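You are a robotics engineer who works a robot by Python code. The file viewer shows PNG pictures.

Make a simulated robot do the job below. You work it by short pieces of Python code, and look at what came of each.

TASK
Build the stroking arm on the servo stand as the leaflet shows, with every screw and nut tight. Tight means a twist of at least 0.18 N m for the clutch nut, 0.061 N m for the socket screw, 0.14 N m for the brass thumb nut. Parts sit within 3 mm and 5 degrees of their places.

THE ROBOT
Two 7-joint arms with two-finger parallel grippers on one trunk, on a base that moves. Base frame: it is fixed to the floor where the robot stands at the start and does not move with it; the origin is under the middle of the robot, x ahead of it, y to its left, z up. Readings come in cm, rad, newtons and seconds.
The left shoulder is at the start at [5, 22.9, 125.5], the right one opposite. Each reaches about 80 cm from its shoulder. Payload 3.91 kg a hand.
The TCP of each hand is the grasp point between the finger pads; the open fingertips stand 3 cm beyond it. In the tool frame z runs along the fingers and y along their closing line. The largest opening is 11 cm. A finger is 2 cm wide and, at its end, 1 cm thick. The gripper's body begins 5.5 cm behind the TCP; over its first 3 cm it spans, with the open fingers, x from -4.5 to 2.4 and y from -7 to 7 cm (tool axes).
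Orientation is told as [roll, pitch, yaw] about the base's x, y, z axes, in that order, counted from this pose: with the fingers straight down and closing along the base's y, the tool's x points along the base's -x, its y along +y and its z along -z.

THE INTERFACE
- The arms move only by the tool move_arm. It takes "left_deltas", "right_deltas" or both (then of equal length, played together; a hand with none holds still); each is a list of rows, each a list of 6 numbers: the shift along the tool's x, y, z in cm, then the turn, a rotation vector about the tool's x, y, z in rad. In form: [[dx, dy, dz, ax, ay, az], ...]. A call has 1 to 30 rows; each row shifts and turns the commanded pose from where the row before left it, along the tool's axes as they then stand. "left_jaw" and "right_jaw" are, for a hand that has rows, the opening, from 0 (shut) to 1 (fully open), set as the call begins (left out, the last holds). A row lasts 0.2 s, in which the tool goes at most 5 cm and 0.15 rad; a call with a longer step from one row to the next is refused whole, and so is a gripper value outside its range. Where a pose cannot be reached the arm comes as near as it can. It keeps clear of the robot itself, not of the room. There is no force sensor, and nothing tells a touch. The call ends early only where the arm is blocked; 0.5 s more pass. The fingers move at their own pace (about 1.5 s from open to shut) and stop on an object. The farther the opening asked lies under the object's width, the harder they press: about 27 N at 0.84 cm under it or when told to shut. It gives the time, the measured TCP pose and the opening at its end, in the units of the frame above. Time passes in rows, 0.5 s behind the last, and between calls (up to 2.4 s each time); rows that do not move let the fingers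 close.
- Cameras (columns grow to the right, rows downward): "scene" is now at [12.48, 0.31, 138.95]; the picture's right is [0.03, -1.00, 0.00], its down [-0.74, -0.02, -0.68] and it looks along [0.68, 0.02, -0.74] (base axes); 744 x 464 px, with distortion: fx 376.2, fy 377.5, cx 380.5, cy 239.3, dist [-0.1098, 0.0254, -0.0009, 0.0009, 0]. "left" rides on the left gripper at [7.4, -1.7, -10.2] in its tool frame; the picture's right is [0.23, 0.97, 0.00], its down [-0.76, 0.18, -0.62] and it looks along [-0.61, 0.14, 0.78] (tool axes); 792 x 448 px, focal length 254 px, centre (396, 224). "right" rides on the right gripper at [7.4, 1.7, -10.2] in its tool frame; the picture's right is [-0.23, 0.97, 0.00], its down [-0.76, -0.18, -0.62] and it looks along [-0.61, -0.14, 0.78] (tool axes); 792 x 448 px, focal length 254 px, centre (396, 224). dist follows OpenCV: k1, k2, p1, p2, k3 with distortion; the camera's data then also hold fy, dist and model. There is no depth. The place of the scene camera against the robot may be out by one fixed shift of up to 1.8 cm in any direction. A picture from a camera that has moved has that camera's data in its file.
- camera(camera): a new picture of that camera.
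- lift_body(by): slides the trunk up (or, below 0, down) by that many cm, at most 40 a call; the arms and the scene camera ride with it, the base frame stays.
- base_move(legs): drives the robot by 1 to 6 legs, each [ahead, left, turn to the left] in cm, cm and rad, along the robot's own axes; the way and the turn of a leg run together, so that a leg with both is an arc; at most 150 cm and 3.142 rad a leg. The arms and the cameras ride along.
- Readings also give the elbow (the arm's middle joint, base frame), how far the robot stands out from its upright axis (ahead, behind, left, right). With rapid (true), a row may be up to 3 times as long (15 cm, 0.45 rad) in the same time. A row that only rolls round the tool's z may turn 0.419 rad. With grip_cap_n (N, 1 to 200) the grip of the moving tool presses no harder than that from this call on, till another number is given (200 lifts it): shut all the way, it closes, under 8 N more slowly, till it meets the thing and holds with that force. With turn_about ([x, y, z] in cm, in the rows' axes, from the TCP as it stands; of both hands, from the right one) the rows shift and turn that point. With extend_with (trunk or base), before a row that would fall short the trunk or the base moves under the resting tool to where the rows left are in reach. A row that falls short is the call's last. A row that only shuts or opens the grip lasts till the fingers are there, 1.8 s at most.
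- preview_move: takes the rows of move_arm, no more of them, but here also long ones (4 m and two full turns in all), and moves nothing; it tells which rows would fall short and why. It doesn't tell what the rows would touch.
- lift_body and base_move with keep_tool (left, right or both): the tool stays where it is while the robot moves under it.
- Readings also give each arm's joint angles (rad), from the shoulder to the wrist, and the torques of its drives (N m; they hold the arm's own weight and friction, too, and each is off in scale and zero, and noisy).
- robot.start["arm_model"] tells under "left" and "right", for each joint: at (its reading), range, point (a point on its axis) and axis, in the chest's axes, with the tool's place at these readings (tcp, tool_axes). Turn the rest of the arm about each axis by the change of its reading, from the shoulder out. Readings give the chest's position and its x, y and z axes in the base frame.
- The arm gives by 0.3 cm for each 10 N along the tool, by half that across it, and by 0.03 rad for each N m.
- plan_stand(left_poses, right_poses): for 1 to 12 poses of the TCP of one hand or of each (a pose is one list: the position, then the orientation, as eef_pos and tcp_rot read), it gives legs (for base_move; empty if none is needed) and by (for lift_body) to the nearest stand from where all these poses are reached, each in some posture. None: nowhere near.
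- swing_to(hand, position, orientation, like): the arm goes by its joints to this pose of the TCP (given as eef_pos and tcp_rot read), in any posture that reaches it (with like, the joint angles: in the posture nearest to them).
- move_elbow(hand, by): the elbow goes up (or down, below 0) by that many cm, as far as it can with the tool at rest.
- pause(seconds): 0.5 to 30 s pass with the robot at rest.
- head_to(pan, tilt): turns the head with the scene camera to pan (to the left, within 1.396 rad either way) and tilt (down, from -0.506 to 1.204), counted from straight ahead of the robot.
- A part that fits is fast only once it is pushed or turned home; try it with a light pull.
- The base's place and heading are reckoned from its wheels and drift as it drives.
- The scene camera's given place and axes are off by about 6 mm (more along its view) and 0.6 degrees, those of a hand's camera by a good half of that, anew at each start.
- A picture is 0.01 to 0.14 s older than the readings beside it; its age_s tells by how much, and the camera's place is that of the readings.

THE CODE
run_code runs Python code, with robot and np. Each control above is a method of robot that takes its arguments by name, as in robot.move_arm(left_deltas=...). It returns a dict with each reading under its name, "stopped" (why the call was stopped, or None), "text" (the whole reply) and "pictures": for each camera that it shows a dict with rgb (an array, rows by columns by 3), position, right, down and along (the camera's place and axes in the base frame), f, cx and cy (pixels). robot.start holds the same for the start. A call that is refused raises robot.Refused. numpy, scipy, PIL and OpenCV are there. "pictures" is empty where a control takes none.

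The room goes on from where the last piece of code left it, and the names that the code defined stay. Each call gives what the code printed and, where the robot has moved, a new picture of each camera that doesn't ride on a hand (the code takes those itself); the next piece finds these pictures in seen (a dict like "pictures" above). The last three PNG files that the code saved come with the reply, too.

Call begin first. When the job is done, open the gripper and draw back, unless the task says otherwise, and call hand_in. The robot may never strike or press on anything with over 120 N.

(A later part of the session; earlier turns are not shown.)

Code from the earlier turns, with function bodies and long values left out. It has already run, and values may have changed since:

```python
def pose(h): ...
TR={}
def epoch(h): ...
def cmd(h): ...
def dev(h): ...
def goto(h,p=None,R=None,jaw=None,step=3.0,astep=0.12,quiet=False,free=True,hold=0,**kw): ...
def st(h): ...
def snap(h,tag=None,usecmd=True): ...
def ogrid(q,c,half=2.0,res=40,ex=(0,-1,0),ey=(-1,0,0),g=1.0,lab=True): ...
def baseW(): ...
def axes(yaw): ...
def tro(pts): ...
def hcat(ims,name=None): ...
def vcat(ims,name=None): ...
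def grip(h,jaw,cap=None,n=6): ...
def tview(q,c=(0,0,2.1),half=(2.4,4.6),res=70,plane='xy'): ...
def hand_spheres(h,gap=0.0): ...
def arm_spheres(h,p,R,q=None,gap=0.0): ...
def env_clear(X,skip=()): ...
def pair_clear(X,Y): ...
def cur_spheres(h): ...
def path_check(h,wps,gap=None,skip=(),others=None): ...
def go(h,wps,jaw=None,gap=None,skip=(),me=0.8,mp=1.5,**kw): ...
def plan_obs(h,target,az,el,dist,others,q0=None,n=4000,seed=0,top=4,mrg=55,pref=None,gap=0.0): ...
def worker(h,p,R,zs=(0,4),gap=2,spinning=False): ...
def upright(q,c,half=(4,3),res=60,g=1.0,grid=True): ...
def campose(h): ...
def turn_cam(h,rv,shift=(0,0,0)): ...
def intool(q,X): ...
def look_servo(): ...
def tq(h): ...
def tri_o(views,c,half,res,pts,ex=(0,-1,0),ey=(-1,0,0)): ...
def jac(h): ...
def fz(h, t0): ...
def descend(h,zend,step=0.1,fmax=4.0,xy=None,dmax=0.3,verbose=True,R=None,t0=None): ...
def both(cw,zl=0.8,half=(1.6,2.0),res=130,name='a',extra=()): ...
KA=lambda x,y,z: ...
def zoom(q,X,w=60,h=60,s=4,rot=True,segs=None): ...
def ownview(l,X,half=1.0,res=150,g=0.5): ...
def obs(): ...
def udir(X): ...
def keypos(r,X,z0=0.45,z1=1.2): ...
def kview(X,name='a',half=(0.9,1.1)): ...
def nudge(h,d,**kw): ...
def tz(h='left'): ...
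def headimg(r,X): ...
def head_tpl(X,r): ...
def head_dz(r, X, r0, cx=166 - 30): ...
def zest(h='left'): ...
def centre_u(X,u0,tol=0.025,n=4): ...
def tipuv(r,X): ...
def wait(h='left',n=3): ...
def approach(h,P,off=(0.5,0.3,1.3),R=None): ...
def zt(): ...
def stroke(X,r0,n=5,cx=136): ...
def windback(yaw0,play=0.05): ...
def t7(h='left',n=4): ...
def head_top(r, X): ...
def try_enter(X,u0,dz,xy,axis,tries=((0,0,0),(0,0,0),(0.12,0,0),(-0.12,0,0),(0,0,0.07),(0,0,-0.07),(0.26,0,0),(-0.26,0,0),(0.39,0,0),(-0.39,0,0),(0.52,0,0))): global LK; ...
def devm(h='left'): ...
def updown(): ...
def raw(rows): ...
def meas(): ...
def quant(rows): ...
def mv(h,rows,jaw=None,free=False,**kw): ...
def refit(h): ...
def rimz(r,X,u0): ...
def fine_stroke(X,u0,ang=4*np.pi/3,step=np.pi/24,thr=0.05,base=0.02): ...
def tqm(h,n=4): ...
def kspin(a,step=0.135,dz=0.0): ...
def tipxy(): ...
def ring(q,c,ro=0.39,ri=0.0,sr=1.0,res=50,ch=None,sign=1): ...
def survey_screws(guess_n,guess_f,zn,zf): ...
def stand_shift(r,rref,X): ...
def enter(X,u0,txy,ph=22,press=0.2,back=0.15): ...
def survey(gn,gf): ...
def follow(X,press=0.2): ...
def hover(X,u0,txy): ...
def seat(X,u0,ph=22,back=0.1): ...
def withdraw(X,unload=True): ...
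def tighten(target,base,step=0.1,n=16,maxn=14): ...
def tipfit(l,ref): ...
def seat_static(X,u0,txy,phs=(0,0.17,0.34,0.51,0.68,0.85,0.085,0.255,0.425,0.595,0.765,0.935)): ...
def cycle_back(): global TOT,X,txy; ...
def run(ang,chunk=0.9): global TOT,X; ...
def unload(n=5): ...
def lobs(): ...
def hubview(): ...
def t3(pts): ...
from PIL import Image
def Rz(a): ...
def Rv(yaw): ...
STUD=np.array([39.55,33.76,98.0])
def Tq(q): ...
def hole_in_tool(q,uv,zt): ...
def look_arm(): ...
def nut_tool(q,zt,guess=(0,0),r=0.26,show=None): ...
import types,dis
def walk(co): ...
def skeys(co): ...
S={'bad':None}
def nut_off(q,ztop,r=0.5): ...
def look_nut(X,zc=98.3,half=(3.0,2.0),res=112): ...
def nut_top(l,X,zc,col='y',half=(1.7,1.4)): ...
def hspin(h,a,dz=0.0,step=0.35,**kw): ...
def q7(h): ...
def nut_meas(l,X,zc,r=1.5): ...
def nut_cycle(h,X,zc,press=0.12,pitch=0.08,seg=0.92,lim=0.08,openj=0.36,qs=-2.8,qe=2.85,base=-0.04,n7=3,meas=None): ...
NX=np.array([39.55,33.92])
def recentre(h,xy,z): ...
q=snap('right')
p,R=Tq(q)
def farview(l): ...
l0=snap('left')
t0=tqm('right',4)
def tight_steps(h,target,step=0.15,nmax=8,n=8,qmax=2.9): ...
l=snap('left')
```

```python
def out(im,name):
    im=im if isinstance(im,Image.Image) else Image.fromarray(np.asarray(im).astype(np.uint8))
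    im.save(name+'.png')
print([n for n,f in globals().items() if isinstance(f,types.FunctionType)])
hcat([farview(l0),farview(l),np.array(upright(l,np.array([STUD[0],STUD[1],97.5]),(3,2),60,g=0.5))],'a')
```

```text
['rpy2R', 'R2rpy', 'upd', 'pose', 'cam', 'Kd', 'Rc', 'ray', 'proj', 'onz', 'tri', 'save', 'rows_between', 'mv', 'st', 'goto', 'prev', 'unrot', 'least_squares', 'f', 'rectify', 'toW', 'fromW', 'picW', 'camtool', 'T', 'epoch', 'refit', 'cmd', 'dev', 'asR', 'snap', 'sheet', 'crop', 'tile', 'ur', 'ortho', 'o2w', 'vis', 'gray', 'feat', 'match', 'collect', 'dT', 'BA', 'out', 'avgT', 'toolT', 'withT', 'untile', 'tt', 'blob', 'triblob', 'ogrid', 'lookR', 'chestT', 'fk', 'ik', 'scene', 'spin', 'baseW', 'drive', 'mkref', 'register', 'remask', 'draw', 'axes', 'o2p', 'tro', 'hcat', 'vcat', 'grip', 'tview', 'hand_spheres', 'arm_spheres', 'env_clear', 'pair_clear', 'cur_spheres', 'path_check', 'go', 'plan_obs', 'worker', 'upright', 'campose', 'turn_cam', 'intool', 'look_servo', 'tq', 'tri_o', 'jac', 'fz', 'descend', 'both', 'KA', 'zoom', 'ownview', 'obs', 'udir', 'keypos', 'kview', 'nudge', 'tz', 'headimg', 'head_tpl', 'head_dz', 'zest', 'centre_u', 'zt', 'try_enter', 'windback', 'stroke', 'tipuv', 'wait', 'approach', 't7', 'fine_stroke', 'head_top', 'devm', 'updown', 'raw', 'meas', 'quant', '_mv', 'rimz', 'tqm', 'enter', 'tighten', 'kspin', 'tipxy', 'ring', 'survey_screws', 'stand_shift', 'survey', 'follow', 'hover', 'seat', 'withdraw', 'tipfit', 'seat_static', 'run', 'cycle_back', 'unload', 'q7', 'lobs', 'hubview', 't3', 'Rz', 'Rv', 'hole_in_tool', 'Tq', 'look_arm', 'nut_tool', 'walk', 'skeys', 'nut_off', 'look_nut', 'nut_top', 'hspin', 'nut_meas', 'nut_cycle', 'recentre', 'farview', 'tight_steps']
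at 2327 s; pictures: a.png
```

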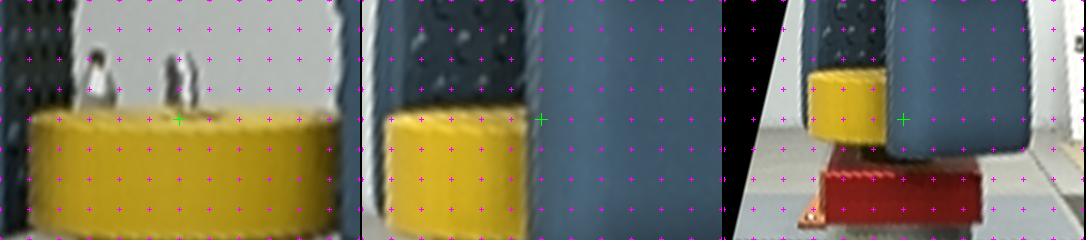

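```python
def plateview(l): return np.array(ogrid(l,np.array([39.3,36.0,86.4]),6.5,40,g=1.0))
l1=snap('left')
lg=tight_steps('right',0.14,step=0.2,nmax=8,n=6)
l=snap('left'); st('right'); print('fz',fz('right',t0))
hcat([plateview(l0),plateview(l1),plateview(l)],'a')
```

```text
[(1.335, 0.09), (1.529, 0.075), (1.726, 0.08), (1.925, 0.09), (2.121, 0.102), (2.313, 0.112), (2.508, 0.122), (2.7, 0.143)]
r t 2352.1 pos [ 39.56  33.98 100.08] rpy [0.    0.002 1.999] dev [ 0.02  0.07 -0.05] [ 0.001  0.001 -0.004] gap 2.82 q [ 1.23 -0.04 -1.43  1.57 -1.92  1.72  2.7 ]
fz 4.483400385550707
at 2352 s; pictures: scene, a.png
```

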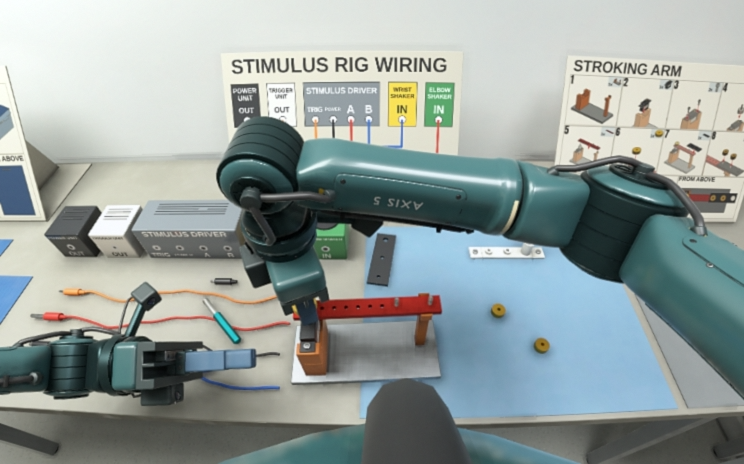

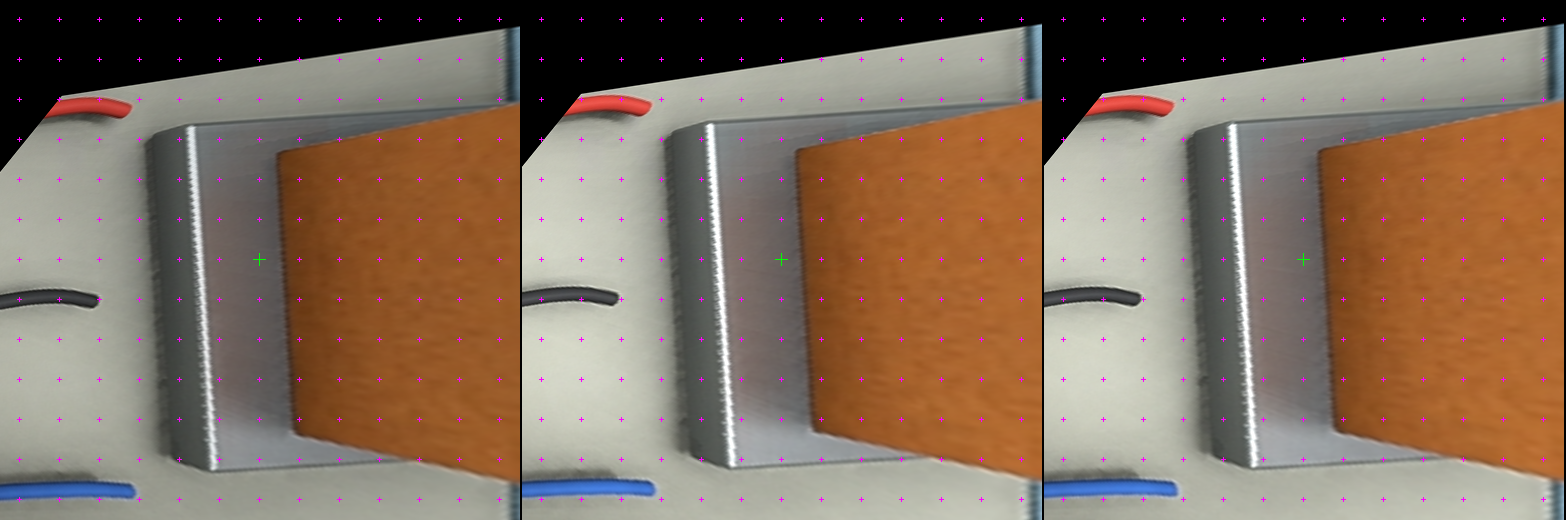

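```python
mv('right',[[0,0,-0.15,0,0,0]],free=True)
grip('right',0.36,None,3)
b0=t7('right',12); print('free static',b0)
hspin('right',-(q7('right')+2.8),0,step=0.41)
recentre('right',NX,100.25)
hspin('right',0.2,0); b1=t7('right',12); print('free after + turn',b1)
t0=tqm('right',4)
grip('right',0.0,None,5)
mv('right',[[0,0,0.12,0,0,0],[0,0,0.12,0,0,0]],free=True)
print('fz',fz('right',t0),dev('right'))
l1=snap('left')
lg=tight_steps('right',0.2,step=0.3,nmax=8,n=6)
l=snap('left'); st('right'); print('fz',fz('right',t0))
hcat([plateview(l0),plateview(l1),plateview(l)],'a')
```

```text
r t 2353.5 pos [ 39.57  33.97 100.09] rpy [0.    0.002 1.999] dev [ 0.03  0.05 -0.19] [ 0.     0.001 -0.004] gap 3.93 q [ 1.23 -0.04 -1.43  1.57 -1.92  1.72  2.7 ]
free static -0.03749999999999999
free after + turn -0.035833333333333335
r t 2371.8 pos [ 39.68  34.08 100.1 ] rpy [ 0.004 -0.004  1.019] dev [ 0.11  0.13 -0.13] [ 0.005  0.001 -0.002] gap 2.83 q [ 1.49 -0.04 -1.68  1.57 -1.65  1.46 -2.54]
fz 5.371941413959446 (array([0.103, 0.12 , 0.102]), array([ 0.004,  0.001, -0.002]))
[(-2.248, 0.113), (-1.955, 0.162), (-1.653, 0.095), (-1.346, 0.13), (-1.058, 0.215)]
r t 2388.3 pos [39.64 33.86 99.9 ] rpy [-0.003  0.002 -0.48 ] dev [ 0.02 -0.12 -0.06] [-0.004  0.003 -0.003] gap 2.87 q [ 1.43 -0.03 -1.63  1.56 -1.71  1.52 -1.06]
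fz 3.4089979592037496
at 2388 s; pictures: scene, a.png
```

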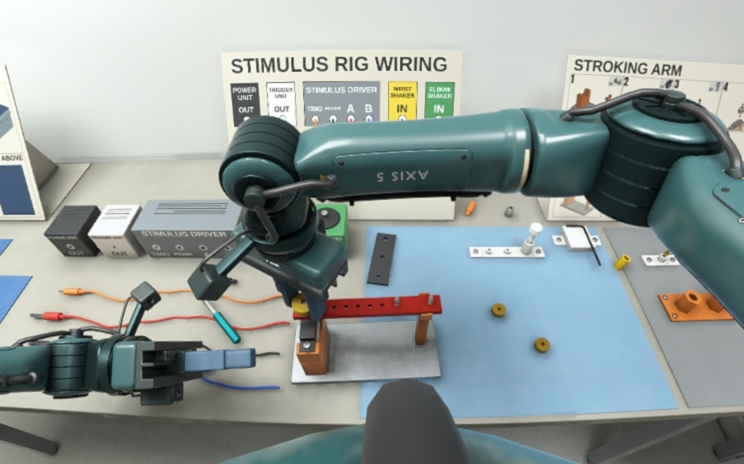

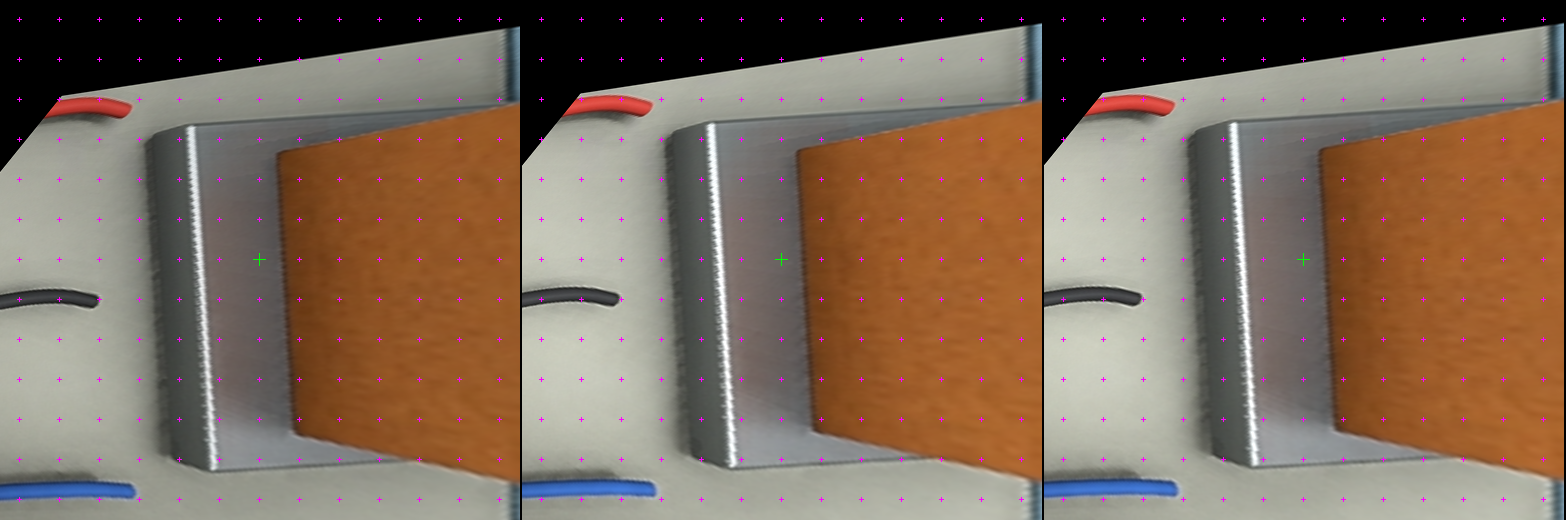

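```python
print('hold',t7('right',10))
lg=tight_steps('right',0.245,step=0.15,nmax=10,n=8)
l=snap('left'); st('right'); print('fz',fz('right',t0), nut_meas(l,STUD,98.0))
hcat([plateview(l0),plateview(l),np.array(upright(l,np.array([STUD[0],STUD[1],96.8]),(2.6,2.6),100,g=0.5))],'a')
```

```text
hold 0.223
[(-0.906, 0.145), (-0.759, 0.198), (-0.618, 0.361)]
r t 2405.3 pos [39.48 34.   99.86] rpy [-0.001  0.    -0.918] dev [-0.14  0.02 -0.06] [-0.002  0.     0.009] gap 2.85 q [ 1.41 -0.03 -1.62  1.57 -1.73  1.53 -0.62]
fz 3.620713087628215 (np.float64(98.3), np.float64(97.09))
at 2405 s; pictures: scene, a.png
```

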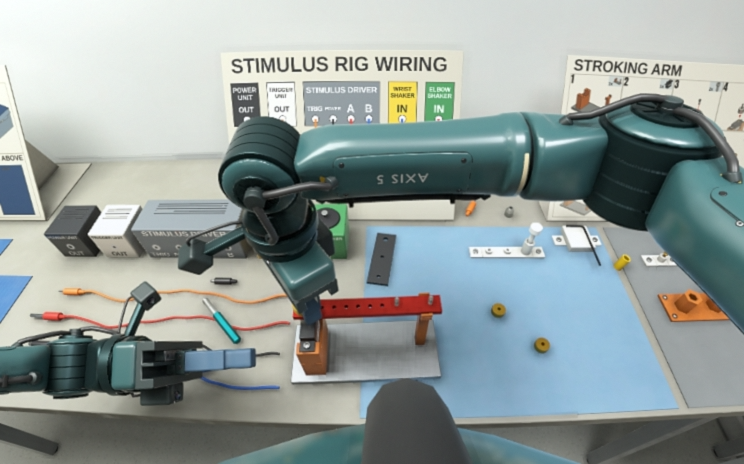

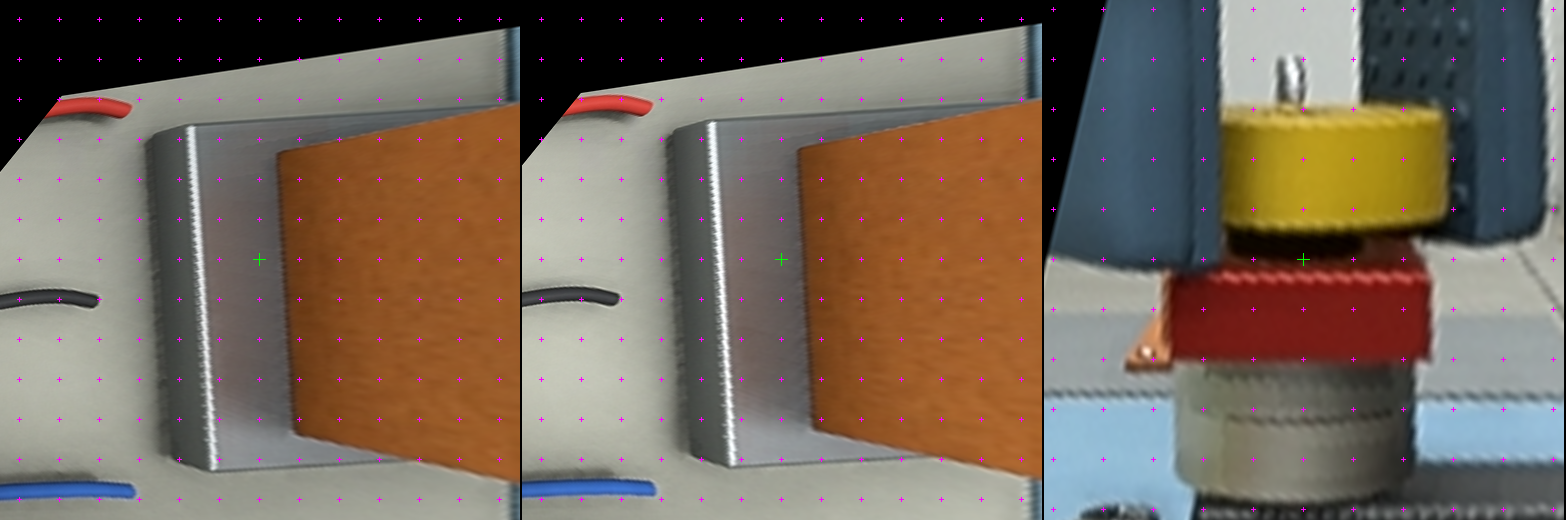

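```python
hspin('right',-0.02,0)
grip('right',0.36,None,3)
recentre('right',NX,100.6)
hspin('right',-(q7('right')+0.4),0,step=0.3)
recentre('right',NX,100.45)
q=snap('right'); p,R=Tq(q)
a=np.array(tview(q,(0,0,p[2]-98.3),(2.2,2.2),100))
t0=tqm('right',4)
grip('right',0.0,None,5)
mv('right',[[0,0,0.1,0,0,0]],free=True)
print('fz',fz('right',t0),dev('right'), t7('right',8))
l1=snap('left')
lg=tight_steps('right',0.24,step=0.05,nmax=6,n=8)
l=snap('left'); st('right'); print('fz',fz('right',t0), nut_meas(l,STUD,98.0))
hcat([a,plateview(l),np.array(upright(l,np.array([STUD[0],STUD[1],96.8]),(2.6,2.6),100,g=0.5))],'a')
```

```text
r t 2406.6 pos [39.48 34.04 99.84] rpy [ 0.002 -0.003 -0.909] dev [-0.14  0.05 -0.07] [-0.003 -0.004 -0.002] gap 3.95 q [ 1.41 -0.03 -1.62  1.56 -1.73  1.53 -0.63]
r t 2411.3 pos [ 39.56  33.93 100.39] rpy [ 0.002  0.001 -1.133] dev [ 0.02  0.01 -0.06] [ 0.001 -0.001 -0.001] gap 2.89 q [ 1.41 -0.03 -1.6   1.57 -1.73  1.54 -0.4 ]
fz 4.337601303968282 (array([0.019, 0.014, 0.034]), array([ 0.002, -0.001, -0.001])) -0.02375
[(-0.351, 0.128), (-0.302, 0.036), (-0.253, 0.018), (-0.208, 0.13), (-0.159, 0.131), (-0.105, 0.149)]
r t 2439.6 pos [ 39.53  33.95 100.35] rpy [ 0.     0.002 -1.43 ] dev [-0.    0.05  0.  ] [ 0.002  0.001 -0.001] gap 2.81 q [ 1.4  -0.03 -1.59  1.57 -1.74  1.55 -0.1 ]
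fz 4.051211253400661 (np.float64(98.34), np.float64(97.13))
at 2440 s; pictures: scene, a.png
```

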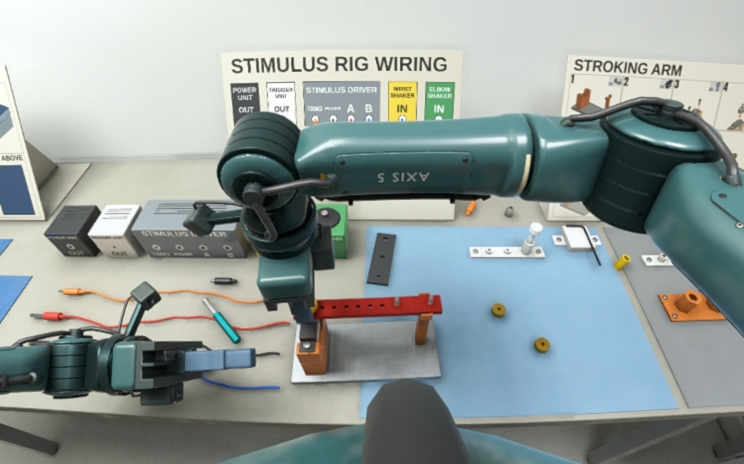

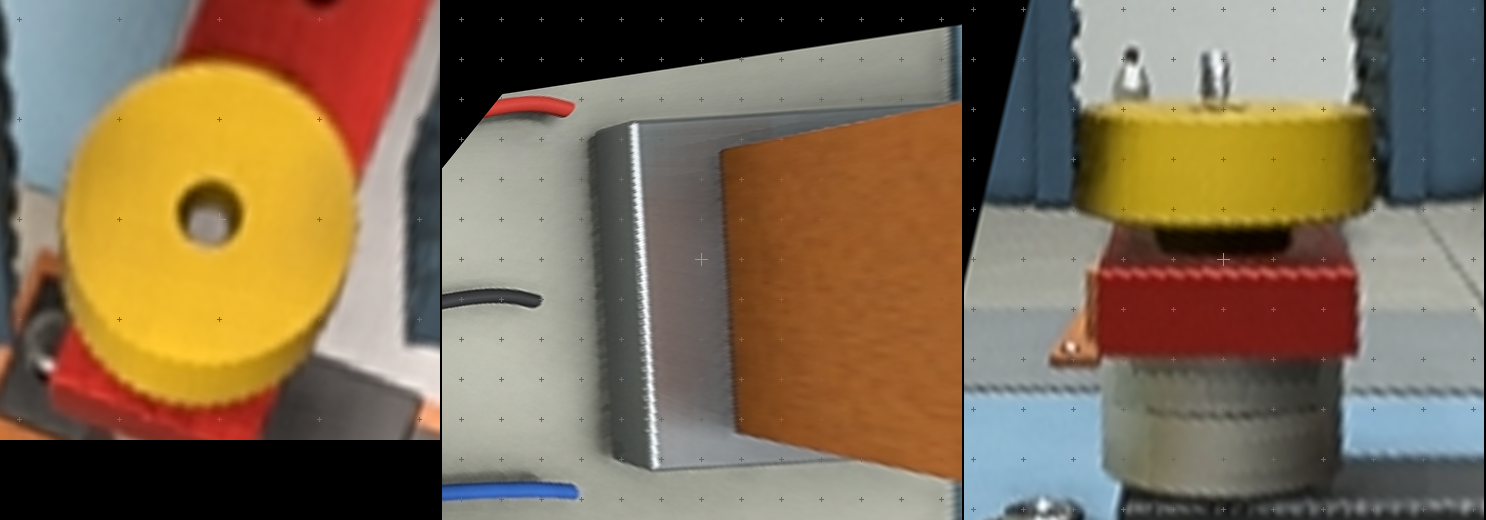

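```python
import cv2
def enh(im,s=3.0,g=6):
    f=np.array(im).astype(np.float32).mean(2)
    h=f-cv2.GaussianBlur(f,(0,0),s)
    return np.clip(128+g*h,0,255).astype(np.uint8)[...,None].repeat(3,2)
def nutcrop(q,box=(370,155,436,221),s=6):
    im=cv2.resize(q['rgb'][box[1]:box[3],box[0]:box[2]],None,fx=s,fy=s,interpolation=cv2.INTER_CUBIC)
    return enh(im,8,14)
Qs=[snap('right')]; Ls=[snap('left')]; rd=[]
for i in range(3):
    hspin('right',0.1,0); rd.append(round(t7('right',8),3)); Qs.append(snap('right')); Ls.append(snap('left')); st('right')
print(rd)
vcat([hcat([nutcrop(q,s=5.9) for q in Qs]),hcat([enh(upright(l,np.array([STUD[0],STUD[1],96.8]),(1.9,1.9),100,grid=False),10,12) for l in Ls])],'a')
```

```text
r t 2443.7 pos [ 39.51  33.91 100.34] rpy [ 0.003  0.002 -1.531] dev [-0.01 -0.   -0.  ] [ 0.002 -0.002 -0.002] gap 2.86 q [ 1.4  -0.03 -1.59  1.57 -1.75  1.56 -0.  ]
r t 2447.8 pos [ 39.56  33.96 100.36] rpy [-0.001  0.004 -1.631] dev [0.03 0.04 0.02] [ 0.003  0.002 -0.003] gap 2.89 q [ 1.39 -0.03 -1.58  1.57 -1.75  1.56  0.1 ]
r t 2451.9 pos [ 39.55  33.94 100.36] rpy [ 0.001  0.003 -1.728] dev [0.02 0.01 0.02] [ 0.002 -0.001 -0.001] gap 2.87 q [ 1.39 -0.03 -1.58  1.57 -1.75  1.56  0.19]
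[0.144, 0.136, 0.111]
at 2452 s; pictures: scene, a.png
```

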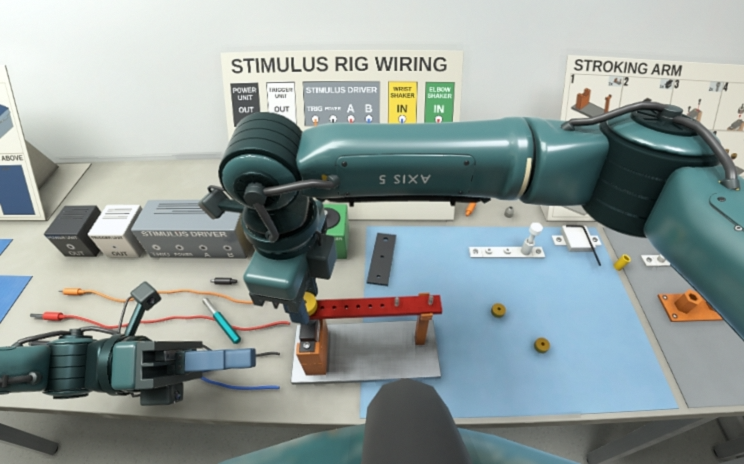

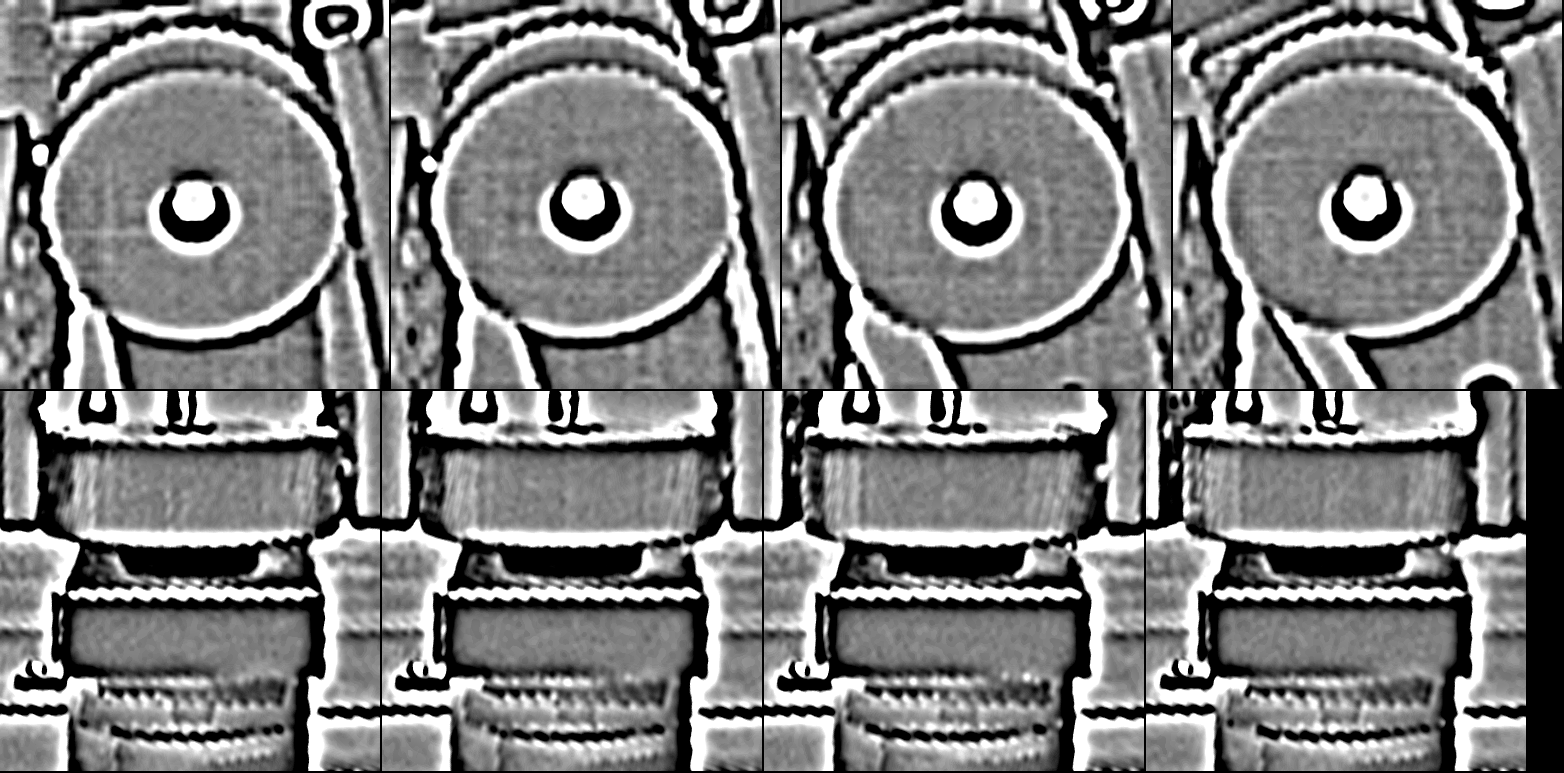

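```python
hspin('right',-0.02,0)
st('right')
rr=mv('right',[[0,0,0,0,0,0]]*8,jaw=0.0,free=True,grip_cap_n=200)
st('right')
print(S['last']['text'])
```

```text
r t 2452.2 pos [ 39.55  33.94 100.36] rpy [ 0.001  0.003 -1.726] dev [0.02 0.   0.01] [ 0.001 -0.001 -0.018] gap 2.87 q [ 1.39 -0.03 -1.58  1.57 -1.75  1.56  0.19]
r t 2453.8 pos [ 39.55  33.94 100.36] rpy [ 0.     0.005 -1.721] dev [0.02 0.   0.01] [ 0.003  0.    -0.012] gap 2.87 q [ 1.39 -0.03 -1.58  1.57 -1.75  1.56  0.18]
t: 2453.8
left_eef_pos: [58.5, 49.39, 97.87]
left_tcp_rot: [1.604, 0.456, 3.065]
left_finger_gap: 0.0
left_joint angles: [1.115, 1.264, -2.094, 1.904, 0.295, 0.963, -1.581]
left_joint torques: [6.41, 3.52, 3.78, 2.7, 0.29, 0.85, 0.04]
left_elbow: [50.06, 85.53, 119.74]
right_eef_pos: [64.33, 40.41, 100.36]
right_tcp_rot: [0.0, 0.005, -1.903]
right_finger_gap: 2.87
right_joint angles: [1.389, -0.026, -1.58, 1.574, -1.752, 1.562, 0.182]
right_joint torques: [10.44, -0.35, 7.59, 1.1, 0.15, 0.21, -0.13]
right_elbow: [57.86, 10.99, 120.03]
right joints allow a turn about the tool's z of: [2.967, -3.142]
trunk travel left (down, up): [-47.1, 3.2]
robot x, y, heading: [26.33, 37.12, -0.182]
stands out: [42.4, 29.5, 58.6, 29.5]
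chest position: [26.6, 37.05, 125.43]
chest axes: [[0.984, -0.1784, 0.0001], [0.1784, 0.984, 0.0001], [-0.0001, -0.0001, 1.0]]
head pan, tilt: [0.002, 0.85]
at 2454 s; pictures: scene
```

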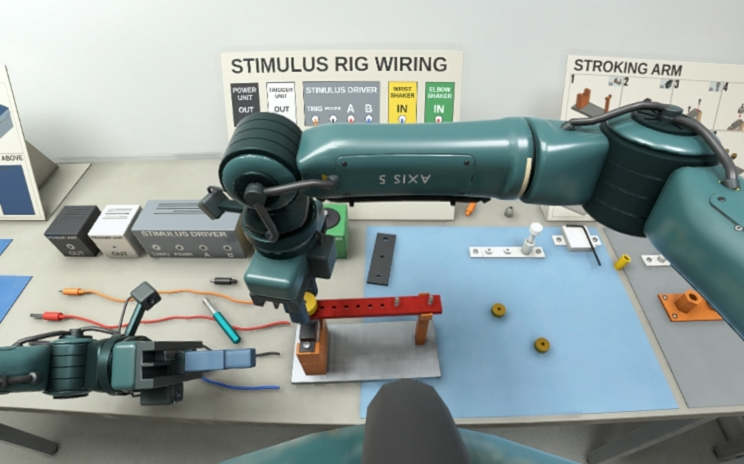

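```python
hspin('right',0.008,0)
mv('right',[[0,0,-0.1,0,0,0]],free=True)
t0=tqm('right',5)
print(t0[6], pose('right')[0][2], cmd('right')[0][2])
for i in range(8):
    mv('right',[[0,0,0.1,0,0,0]],free=True); tm=tqm('right',2)
    z=pose('right')[0][2]; f_=fz('right',t0)
    print(round(cmd('right')[0][2],2),round(z,2),round(f_,1),S['last']['right_finger_gap'])
    if z<100.05 or f_>20: break
l=snap('left')
out(upright(l,np.array([STUD[0],STUD[1],96.8]),(2.6,2.6),100,g=0.5),'a')
```

```text
-0.06 100.36 100.45142418697776
100.36 100.36 0.0 2.87
100.26 100.36 2.9 2.87
100.17 100.36 5.0 2.87
100.07 100.36 6.8 2.87
99.98 100.36 8.5 2.87
99.89 100.36 10.0 2.87
99.8 100.36 12.2 2.87
99.73 100.36 14.2 2.87
at 2463 s; pictures: scene, a.png
```

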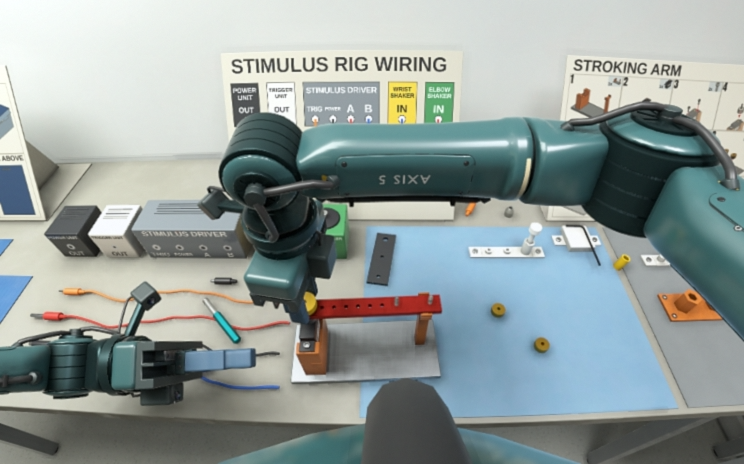

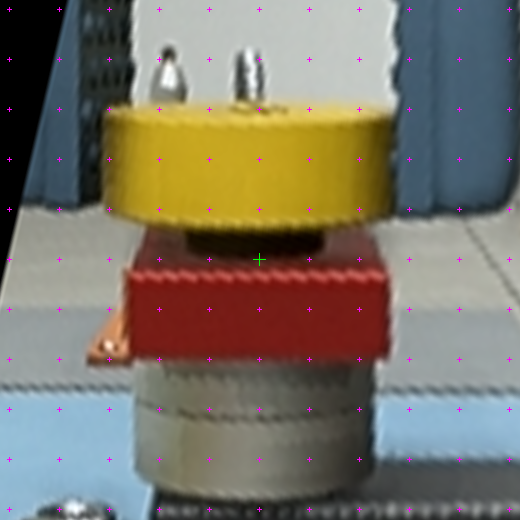

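```python
npress=8
for i in range(5):
    mv('right',[[0,0,0.1,0,0,0]],free=True); tm=tqm('right',2); npress+=1
    z=pose('right')[0][2]; f_=fz('right',t0)
    print(round(cmd('right')[0][2],2),round(z,2),round(f_,1),S['last']['right_finger_gap'])
    if z<100.05 or f_>24: break
zz=pose('right')[0][2]
nb=int(round(npress-(100.36-zz)/0.1))
mv('right',[[0,0,-0.1,0,0,0]]*nb,free=True); tqm('right',2)
print(round(cmd('right')[0][2],2),pose('right')[0],fz('right',t0))
print(TR['right'].keys())
```

```text
99.66 100.32 15.3 2.87
99.63 100.1 15.0 2.89
99.62 100.07 16.1 2.89
99.61 100.01 15.3 2.88
100.51 [ 39.613  33.927 100.01 ] -0.17120523888776715
dict_keys(['A', 'obs', 'T0'])
at 2469 s; pictures: scene
```

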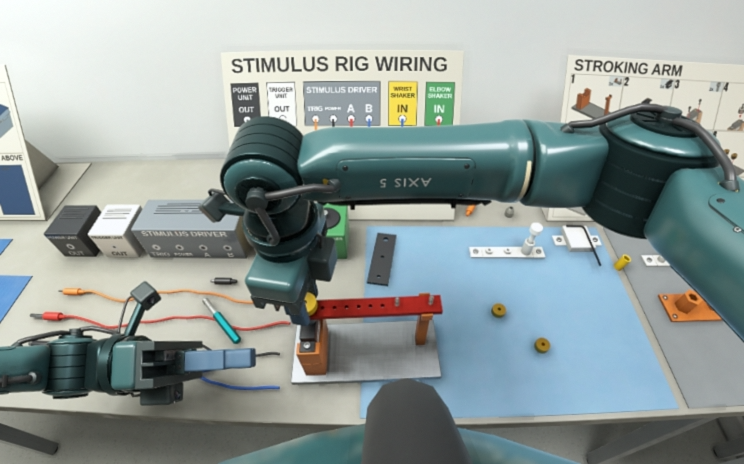

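```python
grip('right',0.40,None,4)
mv('right',[[0,0,-0.5,0,0,0]]*4+[[0,0,0,0,0,0]]*2,free=True)
epoch('right')
for d in ([0.3,0.2,0.5],[-0.3,-0.2,-0.5],[0,0.3,0.3],[0,-0.3,-0.3]):
    nudge('right',d)
st('right')
YA=-np.pi/2+0.06
goto('right',np.array([NX[0],NX[1],101.5]),Rv(YA),step=0.5)
goto('right',np.array([NX[0],NX[1],98.6]),Rv(YA),step=0.5)
q=snap('right'); l=snap('left'); p,R=Tq(q)
hcat([np.array(tview(q,(0,0,p[2]-98.33),(2.6,2.6),100)),np.array(upright(l,np.array([STUD[0],STUD[1],96.3]),(3.5,2.6),100,g=0.5))],'a')
```

```text
r t 2470.1 pos [ 39.48  33.92 100.03] rpy [-0.006 -0.001 -1.719] dev [-0.07 -0.   -0.48] [-0.006  0.008  0.001] gap 4.38 q [ 1.39 -0.03 -1.58  1.57 -1.75  1.56  0.18]
r t 2473.6 pos [ 39.6   33.99 102.05] rpy [-0.004 -0.001 -1.719] dev [ 0.11  0.19 -0.07] [-0.    -0.002  0.   ] gap 4.38 q [ 1.42 -0.03 -1.56  1.58 -1.72  1.59  0.18]
r t 2474.5 pos [ 39.47  34.07 101.41] rpy [ 0.007 -0.003 -1.513] dev [-0.04  0.08 -0.04] [-0.001 -0.003 -0.001] gap 4.38 q [ 1.42 -0.04 -1.58  1.57 -1.73  1.57 -0.02]
r t 2476.1 pos [39.52 34.   98.63] rpy [ 0.004 -0.003 -1.515] dev [-0.02  0.04  0.02] [-0.002 -0.002 -0.003] gap 4.38 q [ 1.38 -0.04 -1.62  1.56 -1.77  1.53 -0.02]
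at 2476 s; pictures: scene, a.png
```

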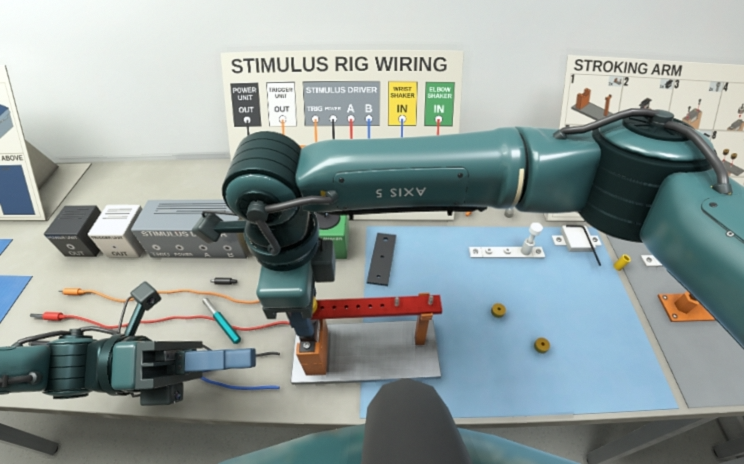

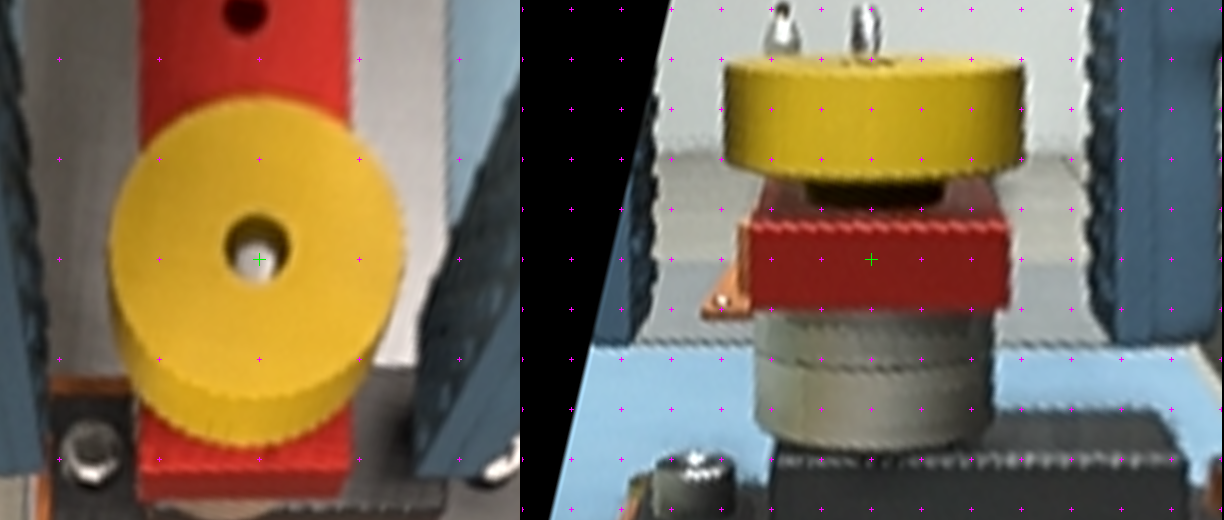

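```python
def gap(h): return S['last'][h+'_finger_gap']
hspin('right',-0.11,0)
nudge('right',[0,-0.06,0])
t0=tqm('right',4)
grip('right',0.0,None,6)
lg=[(q7('right'),round(t7('right',6),3),gap('right'))]
for i in range(8):
    hspin('right',0.028,0); tt_=t7('right',6); lg.append((q7('right'),round(tt_,3),gap('right')))
    if tt_>0.27: break
print(lg)
l=snap('left')
hcat([plateview(l),np.array(upright(l,np.array([STUD[0],STUD[1],96.3]),(3.5,2.6),100,g=0.5))],'a')
```

```text
r t 2480.5 pos [39.47 33.82 98.65] rpy [ 0.005  0.    -1.401] dev [-0.06 -0.09  0.04] [ 0.001 -0.002  0.   ] gap 2.83 q [ 1.38 -0.03 -1.63  1.56 -1.76  1.52 -0.14]
[(-0.136, -0.032, 2.83), (-0.113, 0.162, 2.83), (-0.084, 0.153, 2.85), (-0.058, 0.17, 2.85), (-0.031, 0.18, 2.85), (-0.003, 0.21, 2.85), (0.028, 0.18, 2.86), (0.054, 0.217, 2.86), (0.082, 0.198, 2.86)]
at 2507 s; pictures: scene, a.png
```

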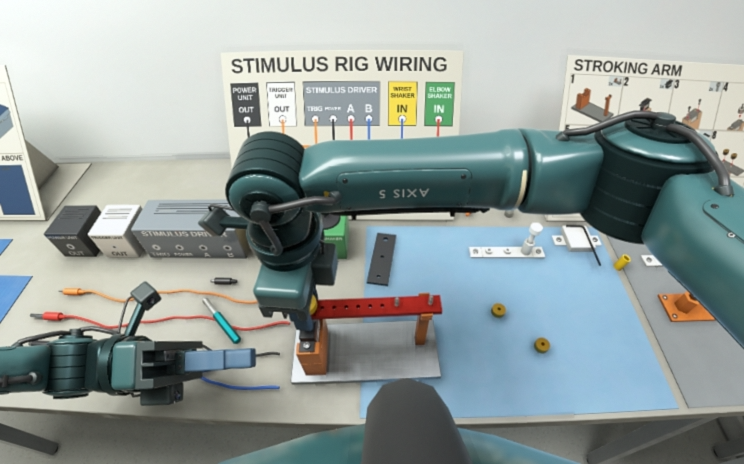

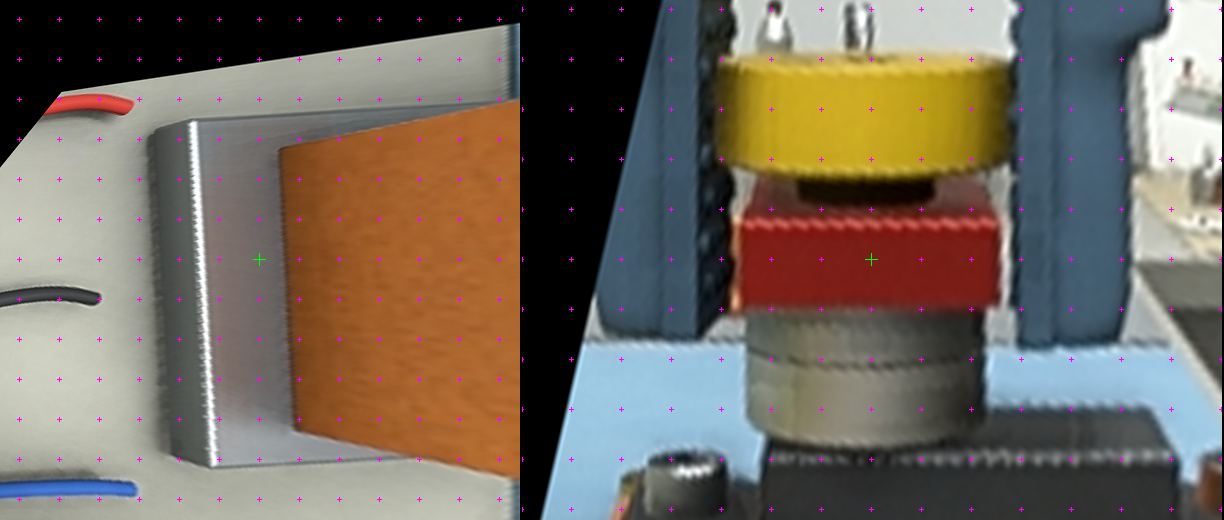

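```python
hspin('right',-0.008,0)
def rawmv(h,rows,**kw): return mv(h,rows,free=False,**kw)
t0=tqm('right',5); z0=pose('right')[0][2]
print(t0[6], z0)
npress=0
for i in range(14):
    rawmv('right',[[0,0,0.1,0,0,0]]); tm=tqm('right',2); npress+=1
    z=pose('right')[0][2]; f_=fz('right',t0)
    print(npress,round(z,2),round(f_,1),gap('right'))
    if z<z0-0.25 or f_>26: break
zz=pose('right')[0][2]
nb=int(round(npress-(z0-zz)/0.1))
rawmv('right',[[0,0,-0.1,0,0,0]]*nb); tqm('right',2)
print(round(cmd('right')[0][2],2),pose('right')[0],fz('right',t0))
```

```text
-0.012 98.65
1 98.65 1.2 2.86
2 98.65 3.3 2.86
3 98.65 6.0 2.86
4 98.65 6.4 2.86
5 98.65 9.8 2.86
6 98.65 11.3 2.86
7 98.64 14.4 2.86
8 98.55 13.3 2.86
9 98.51 15.3 2.86
10 98.34 15.1 2.88
98.34 [39.574 33.971 98.34 ] 1.8855189622515858
at 2521 s; pictures: scene
```

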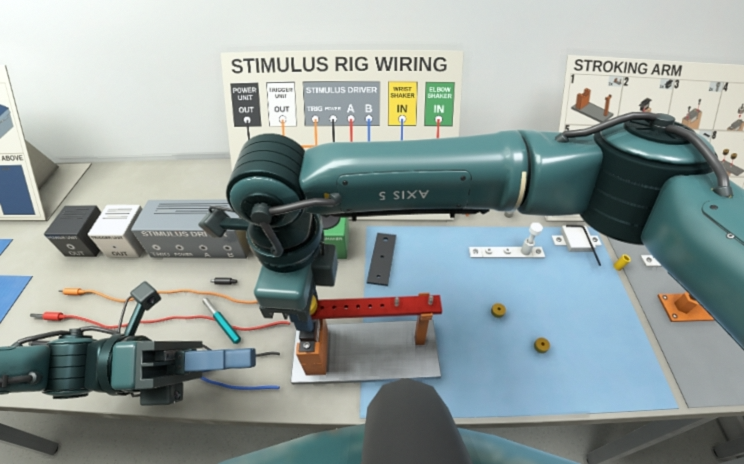

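```python
grip('right',0.38,None,4)
goto('right',np.array([39.53,33.92,100.6]),Rv(YA),step=0.6)
hspin('right',-(q7('right')+2.6),0,step=0.41)
recentre('right',[39.53,33.92],100.15)
q=snap('right'); p,R=Tq(q)
a=np.array(tview(q,(0,0,p[2]-98.33),(2.2,2.2),100))
grip('right',0.0,None,6)
def cspin(h,a,step=0.35):
    n=max(1,int(np.ceil(abs(a)/step)))
    return mv(h,[[0,0,0,0,0,a/n]]*n,free=False)
lg=[]
for i in range(16):
    cspin('right',0.075); tt_=t7('right',4); lg.append((round(q7('right'),2),round(tt_+0.036,2),gap('right')))
print(lg); st('right')
l=snap('left')
hcat([a,plateview(l),np.array(upright(l,np.array([STUD[0],STUD[1],96.8]),(2.6,2.6),100,g=0.5))],'a')
```

```text
r t 2522.0 pos [39.57 33.83 98.34] rpy [ 0.004  0.007 -1.619] dev [ 0.09 -0.03  0.  ] [ 0.005 -0.002 -0.012] gap 4.17 q [ 1.37 -0.03 -1.62  1.56 -1.78  1.52  0.08]
r t 2523.1 pos [ 39.57  33.84 100.49] rpy [-0.002  0.001 -1.522] dev [ 0.04 -0.08 -0.1 ] [ 0.001  0.002 -0.01 ] gap 4.17 q [ 1.41 -0.03 -1.59  1.57 -1.73  1.56 -0.02]
r t 2527.4 pos [ 39.64  34.03 100.11] rpy [0.004 0.    1.063] dev [ 0.11  0.12 -0.04] [ 0.002  0.003 -0.005] gap 2.81 q [ 1.48 -0.04 -1.68  1.57 -1.65  1.46 -2.59]
[(-2.52, 0.29, 2.84), (-2.44, 0.22, 2.82), (-2.36, 0.21, 2.91), (-2.29, 0.21, 2.92), (-2.22, 0.19, 2.91), (-2.15, 0.15, 2.88), (-2.07, 0.07, 2.85), (-2.0, 0.12, 2.81), (-1.92, 0.27, 2.83), (-1.85, 0.21, 2.84), (-1.77, 0.2, 2.88), (-1.69, 0.18, 2.9), (-1.61, 0.17, 2.9), (-1.54, 0.14, 2.87), (-1.47, 0.15, 2.83), (-1.4, 0.23, 2.83)]
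r t 2559.8 pos [ 39.68  33.93 100.25] rpy [-0.003  0.002 -0.136] dev [0.15 0.01 0.1 ] [-0.003  0.002 -0.004] gap 2.83 q [ 1.46 -0.04 -1.64  1.56 -1.68  1.51 -1.4 ]
at 2560 s; pictures: scene, a.png
```

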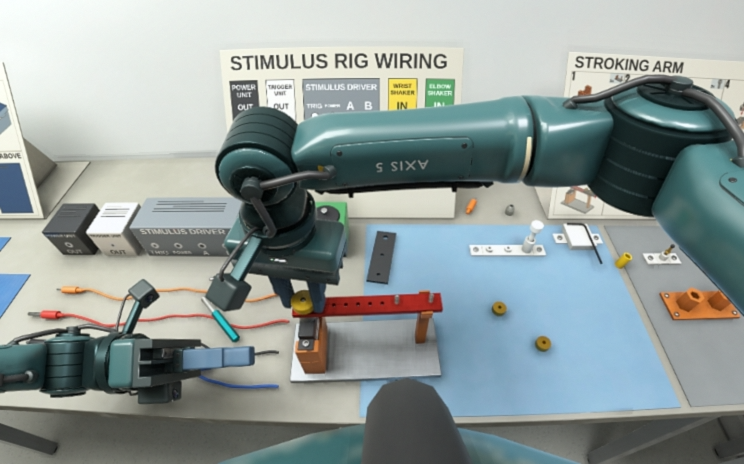

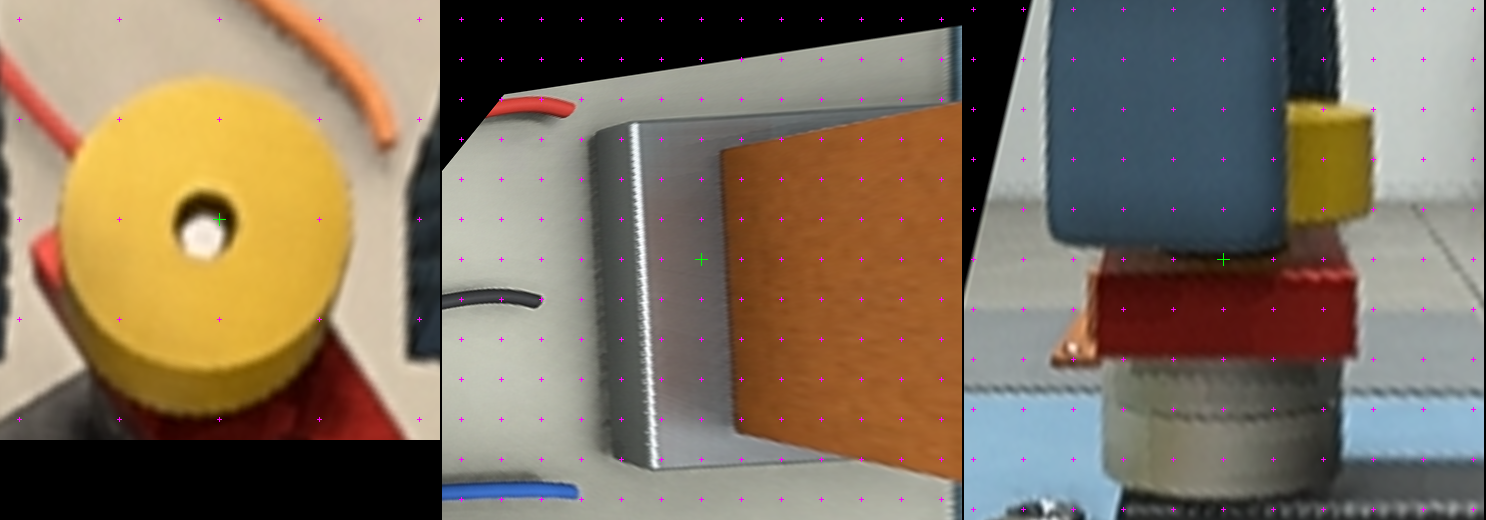

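```python
cspin('right',2.9,step=0.15)
lg=[]
for i in range(17):
    cspin('right',0.07); tt_=t7('right',3); lg.append((round(q7('right'),2),round(tt_+0.036,2),gap('right')))
print(lg); st('right')
l=snap('left')
hcat([plateview(l),np.array(upright(l,np.array([STUD[0],STUD[1],96.8]),(2.6,2.6),100,g=0.5))],'a')
```

```text
[(1.55, 0.19, 2.89), (1.61, 0.16, 2.88), (1.69, 0.1, 2.86), (1.75, 0.24, 2.82), (1.82, 0.3, 2.79), (1.89, 0.26, 2.87), (1.96, 0.25, 2.89), (2.03, 0.18, 2.87), (2.09, 0.2, 2.88), (2.16, 0.16, 2.87), (2.23, 0.12, 2.85), (2.3, 0.15, 2.83), (2.37, 0.24, 2.79), (2.42, 0.35, 2.83), (2.49, 0.34, 2.88), (2.57, 0.31, 2.9), (2.64, 0.23, 2.89)]
r t 2590.4 pos [ 39.61  33.94 100.12] rpy [0.003 0.003 2.06 ] dev [ 0.08  0.02 -0.03] [-0.004  0.001 -0.002] gap 2.89 q [ 1.23 -0.04 -1.42  1.56 -1.92  1.73  2.64]
at 2590 s; pictures: scene, a.png
```

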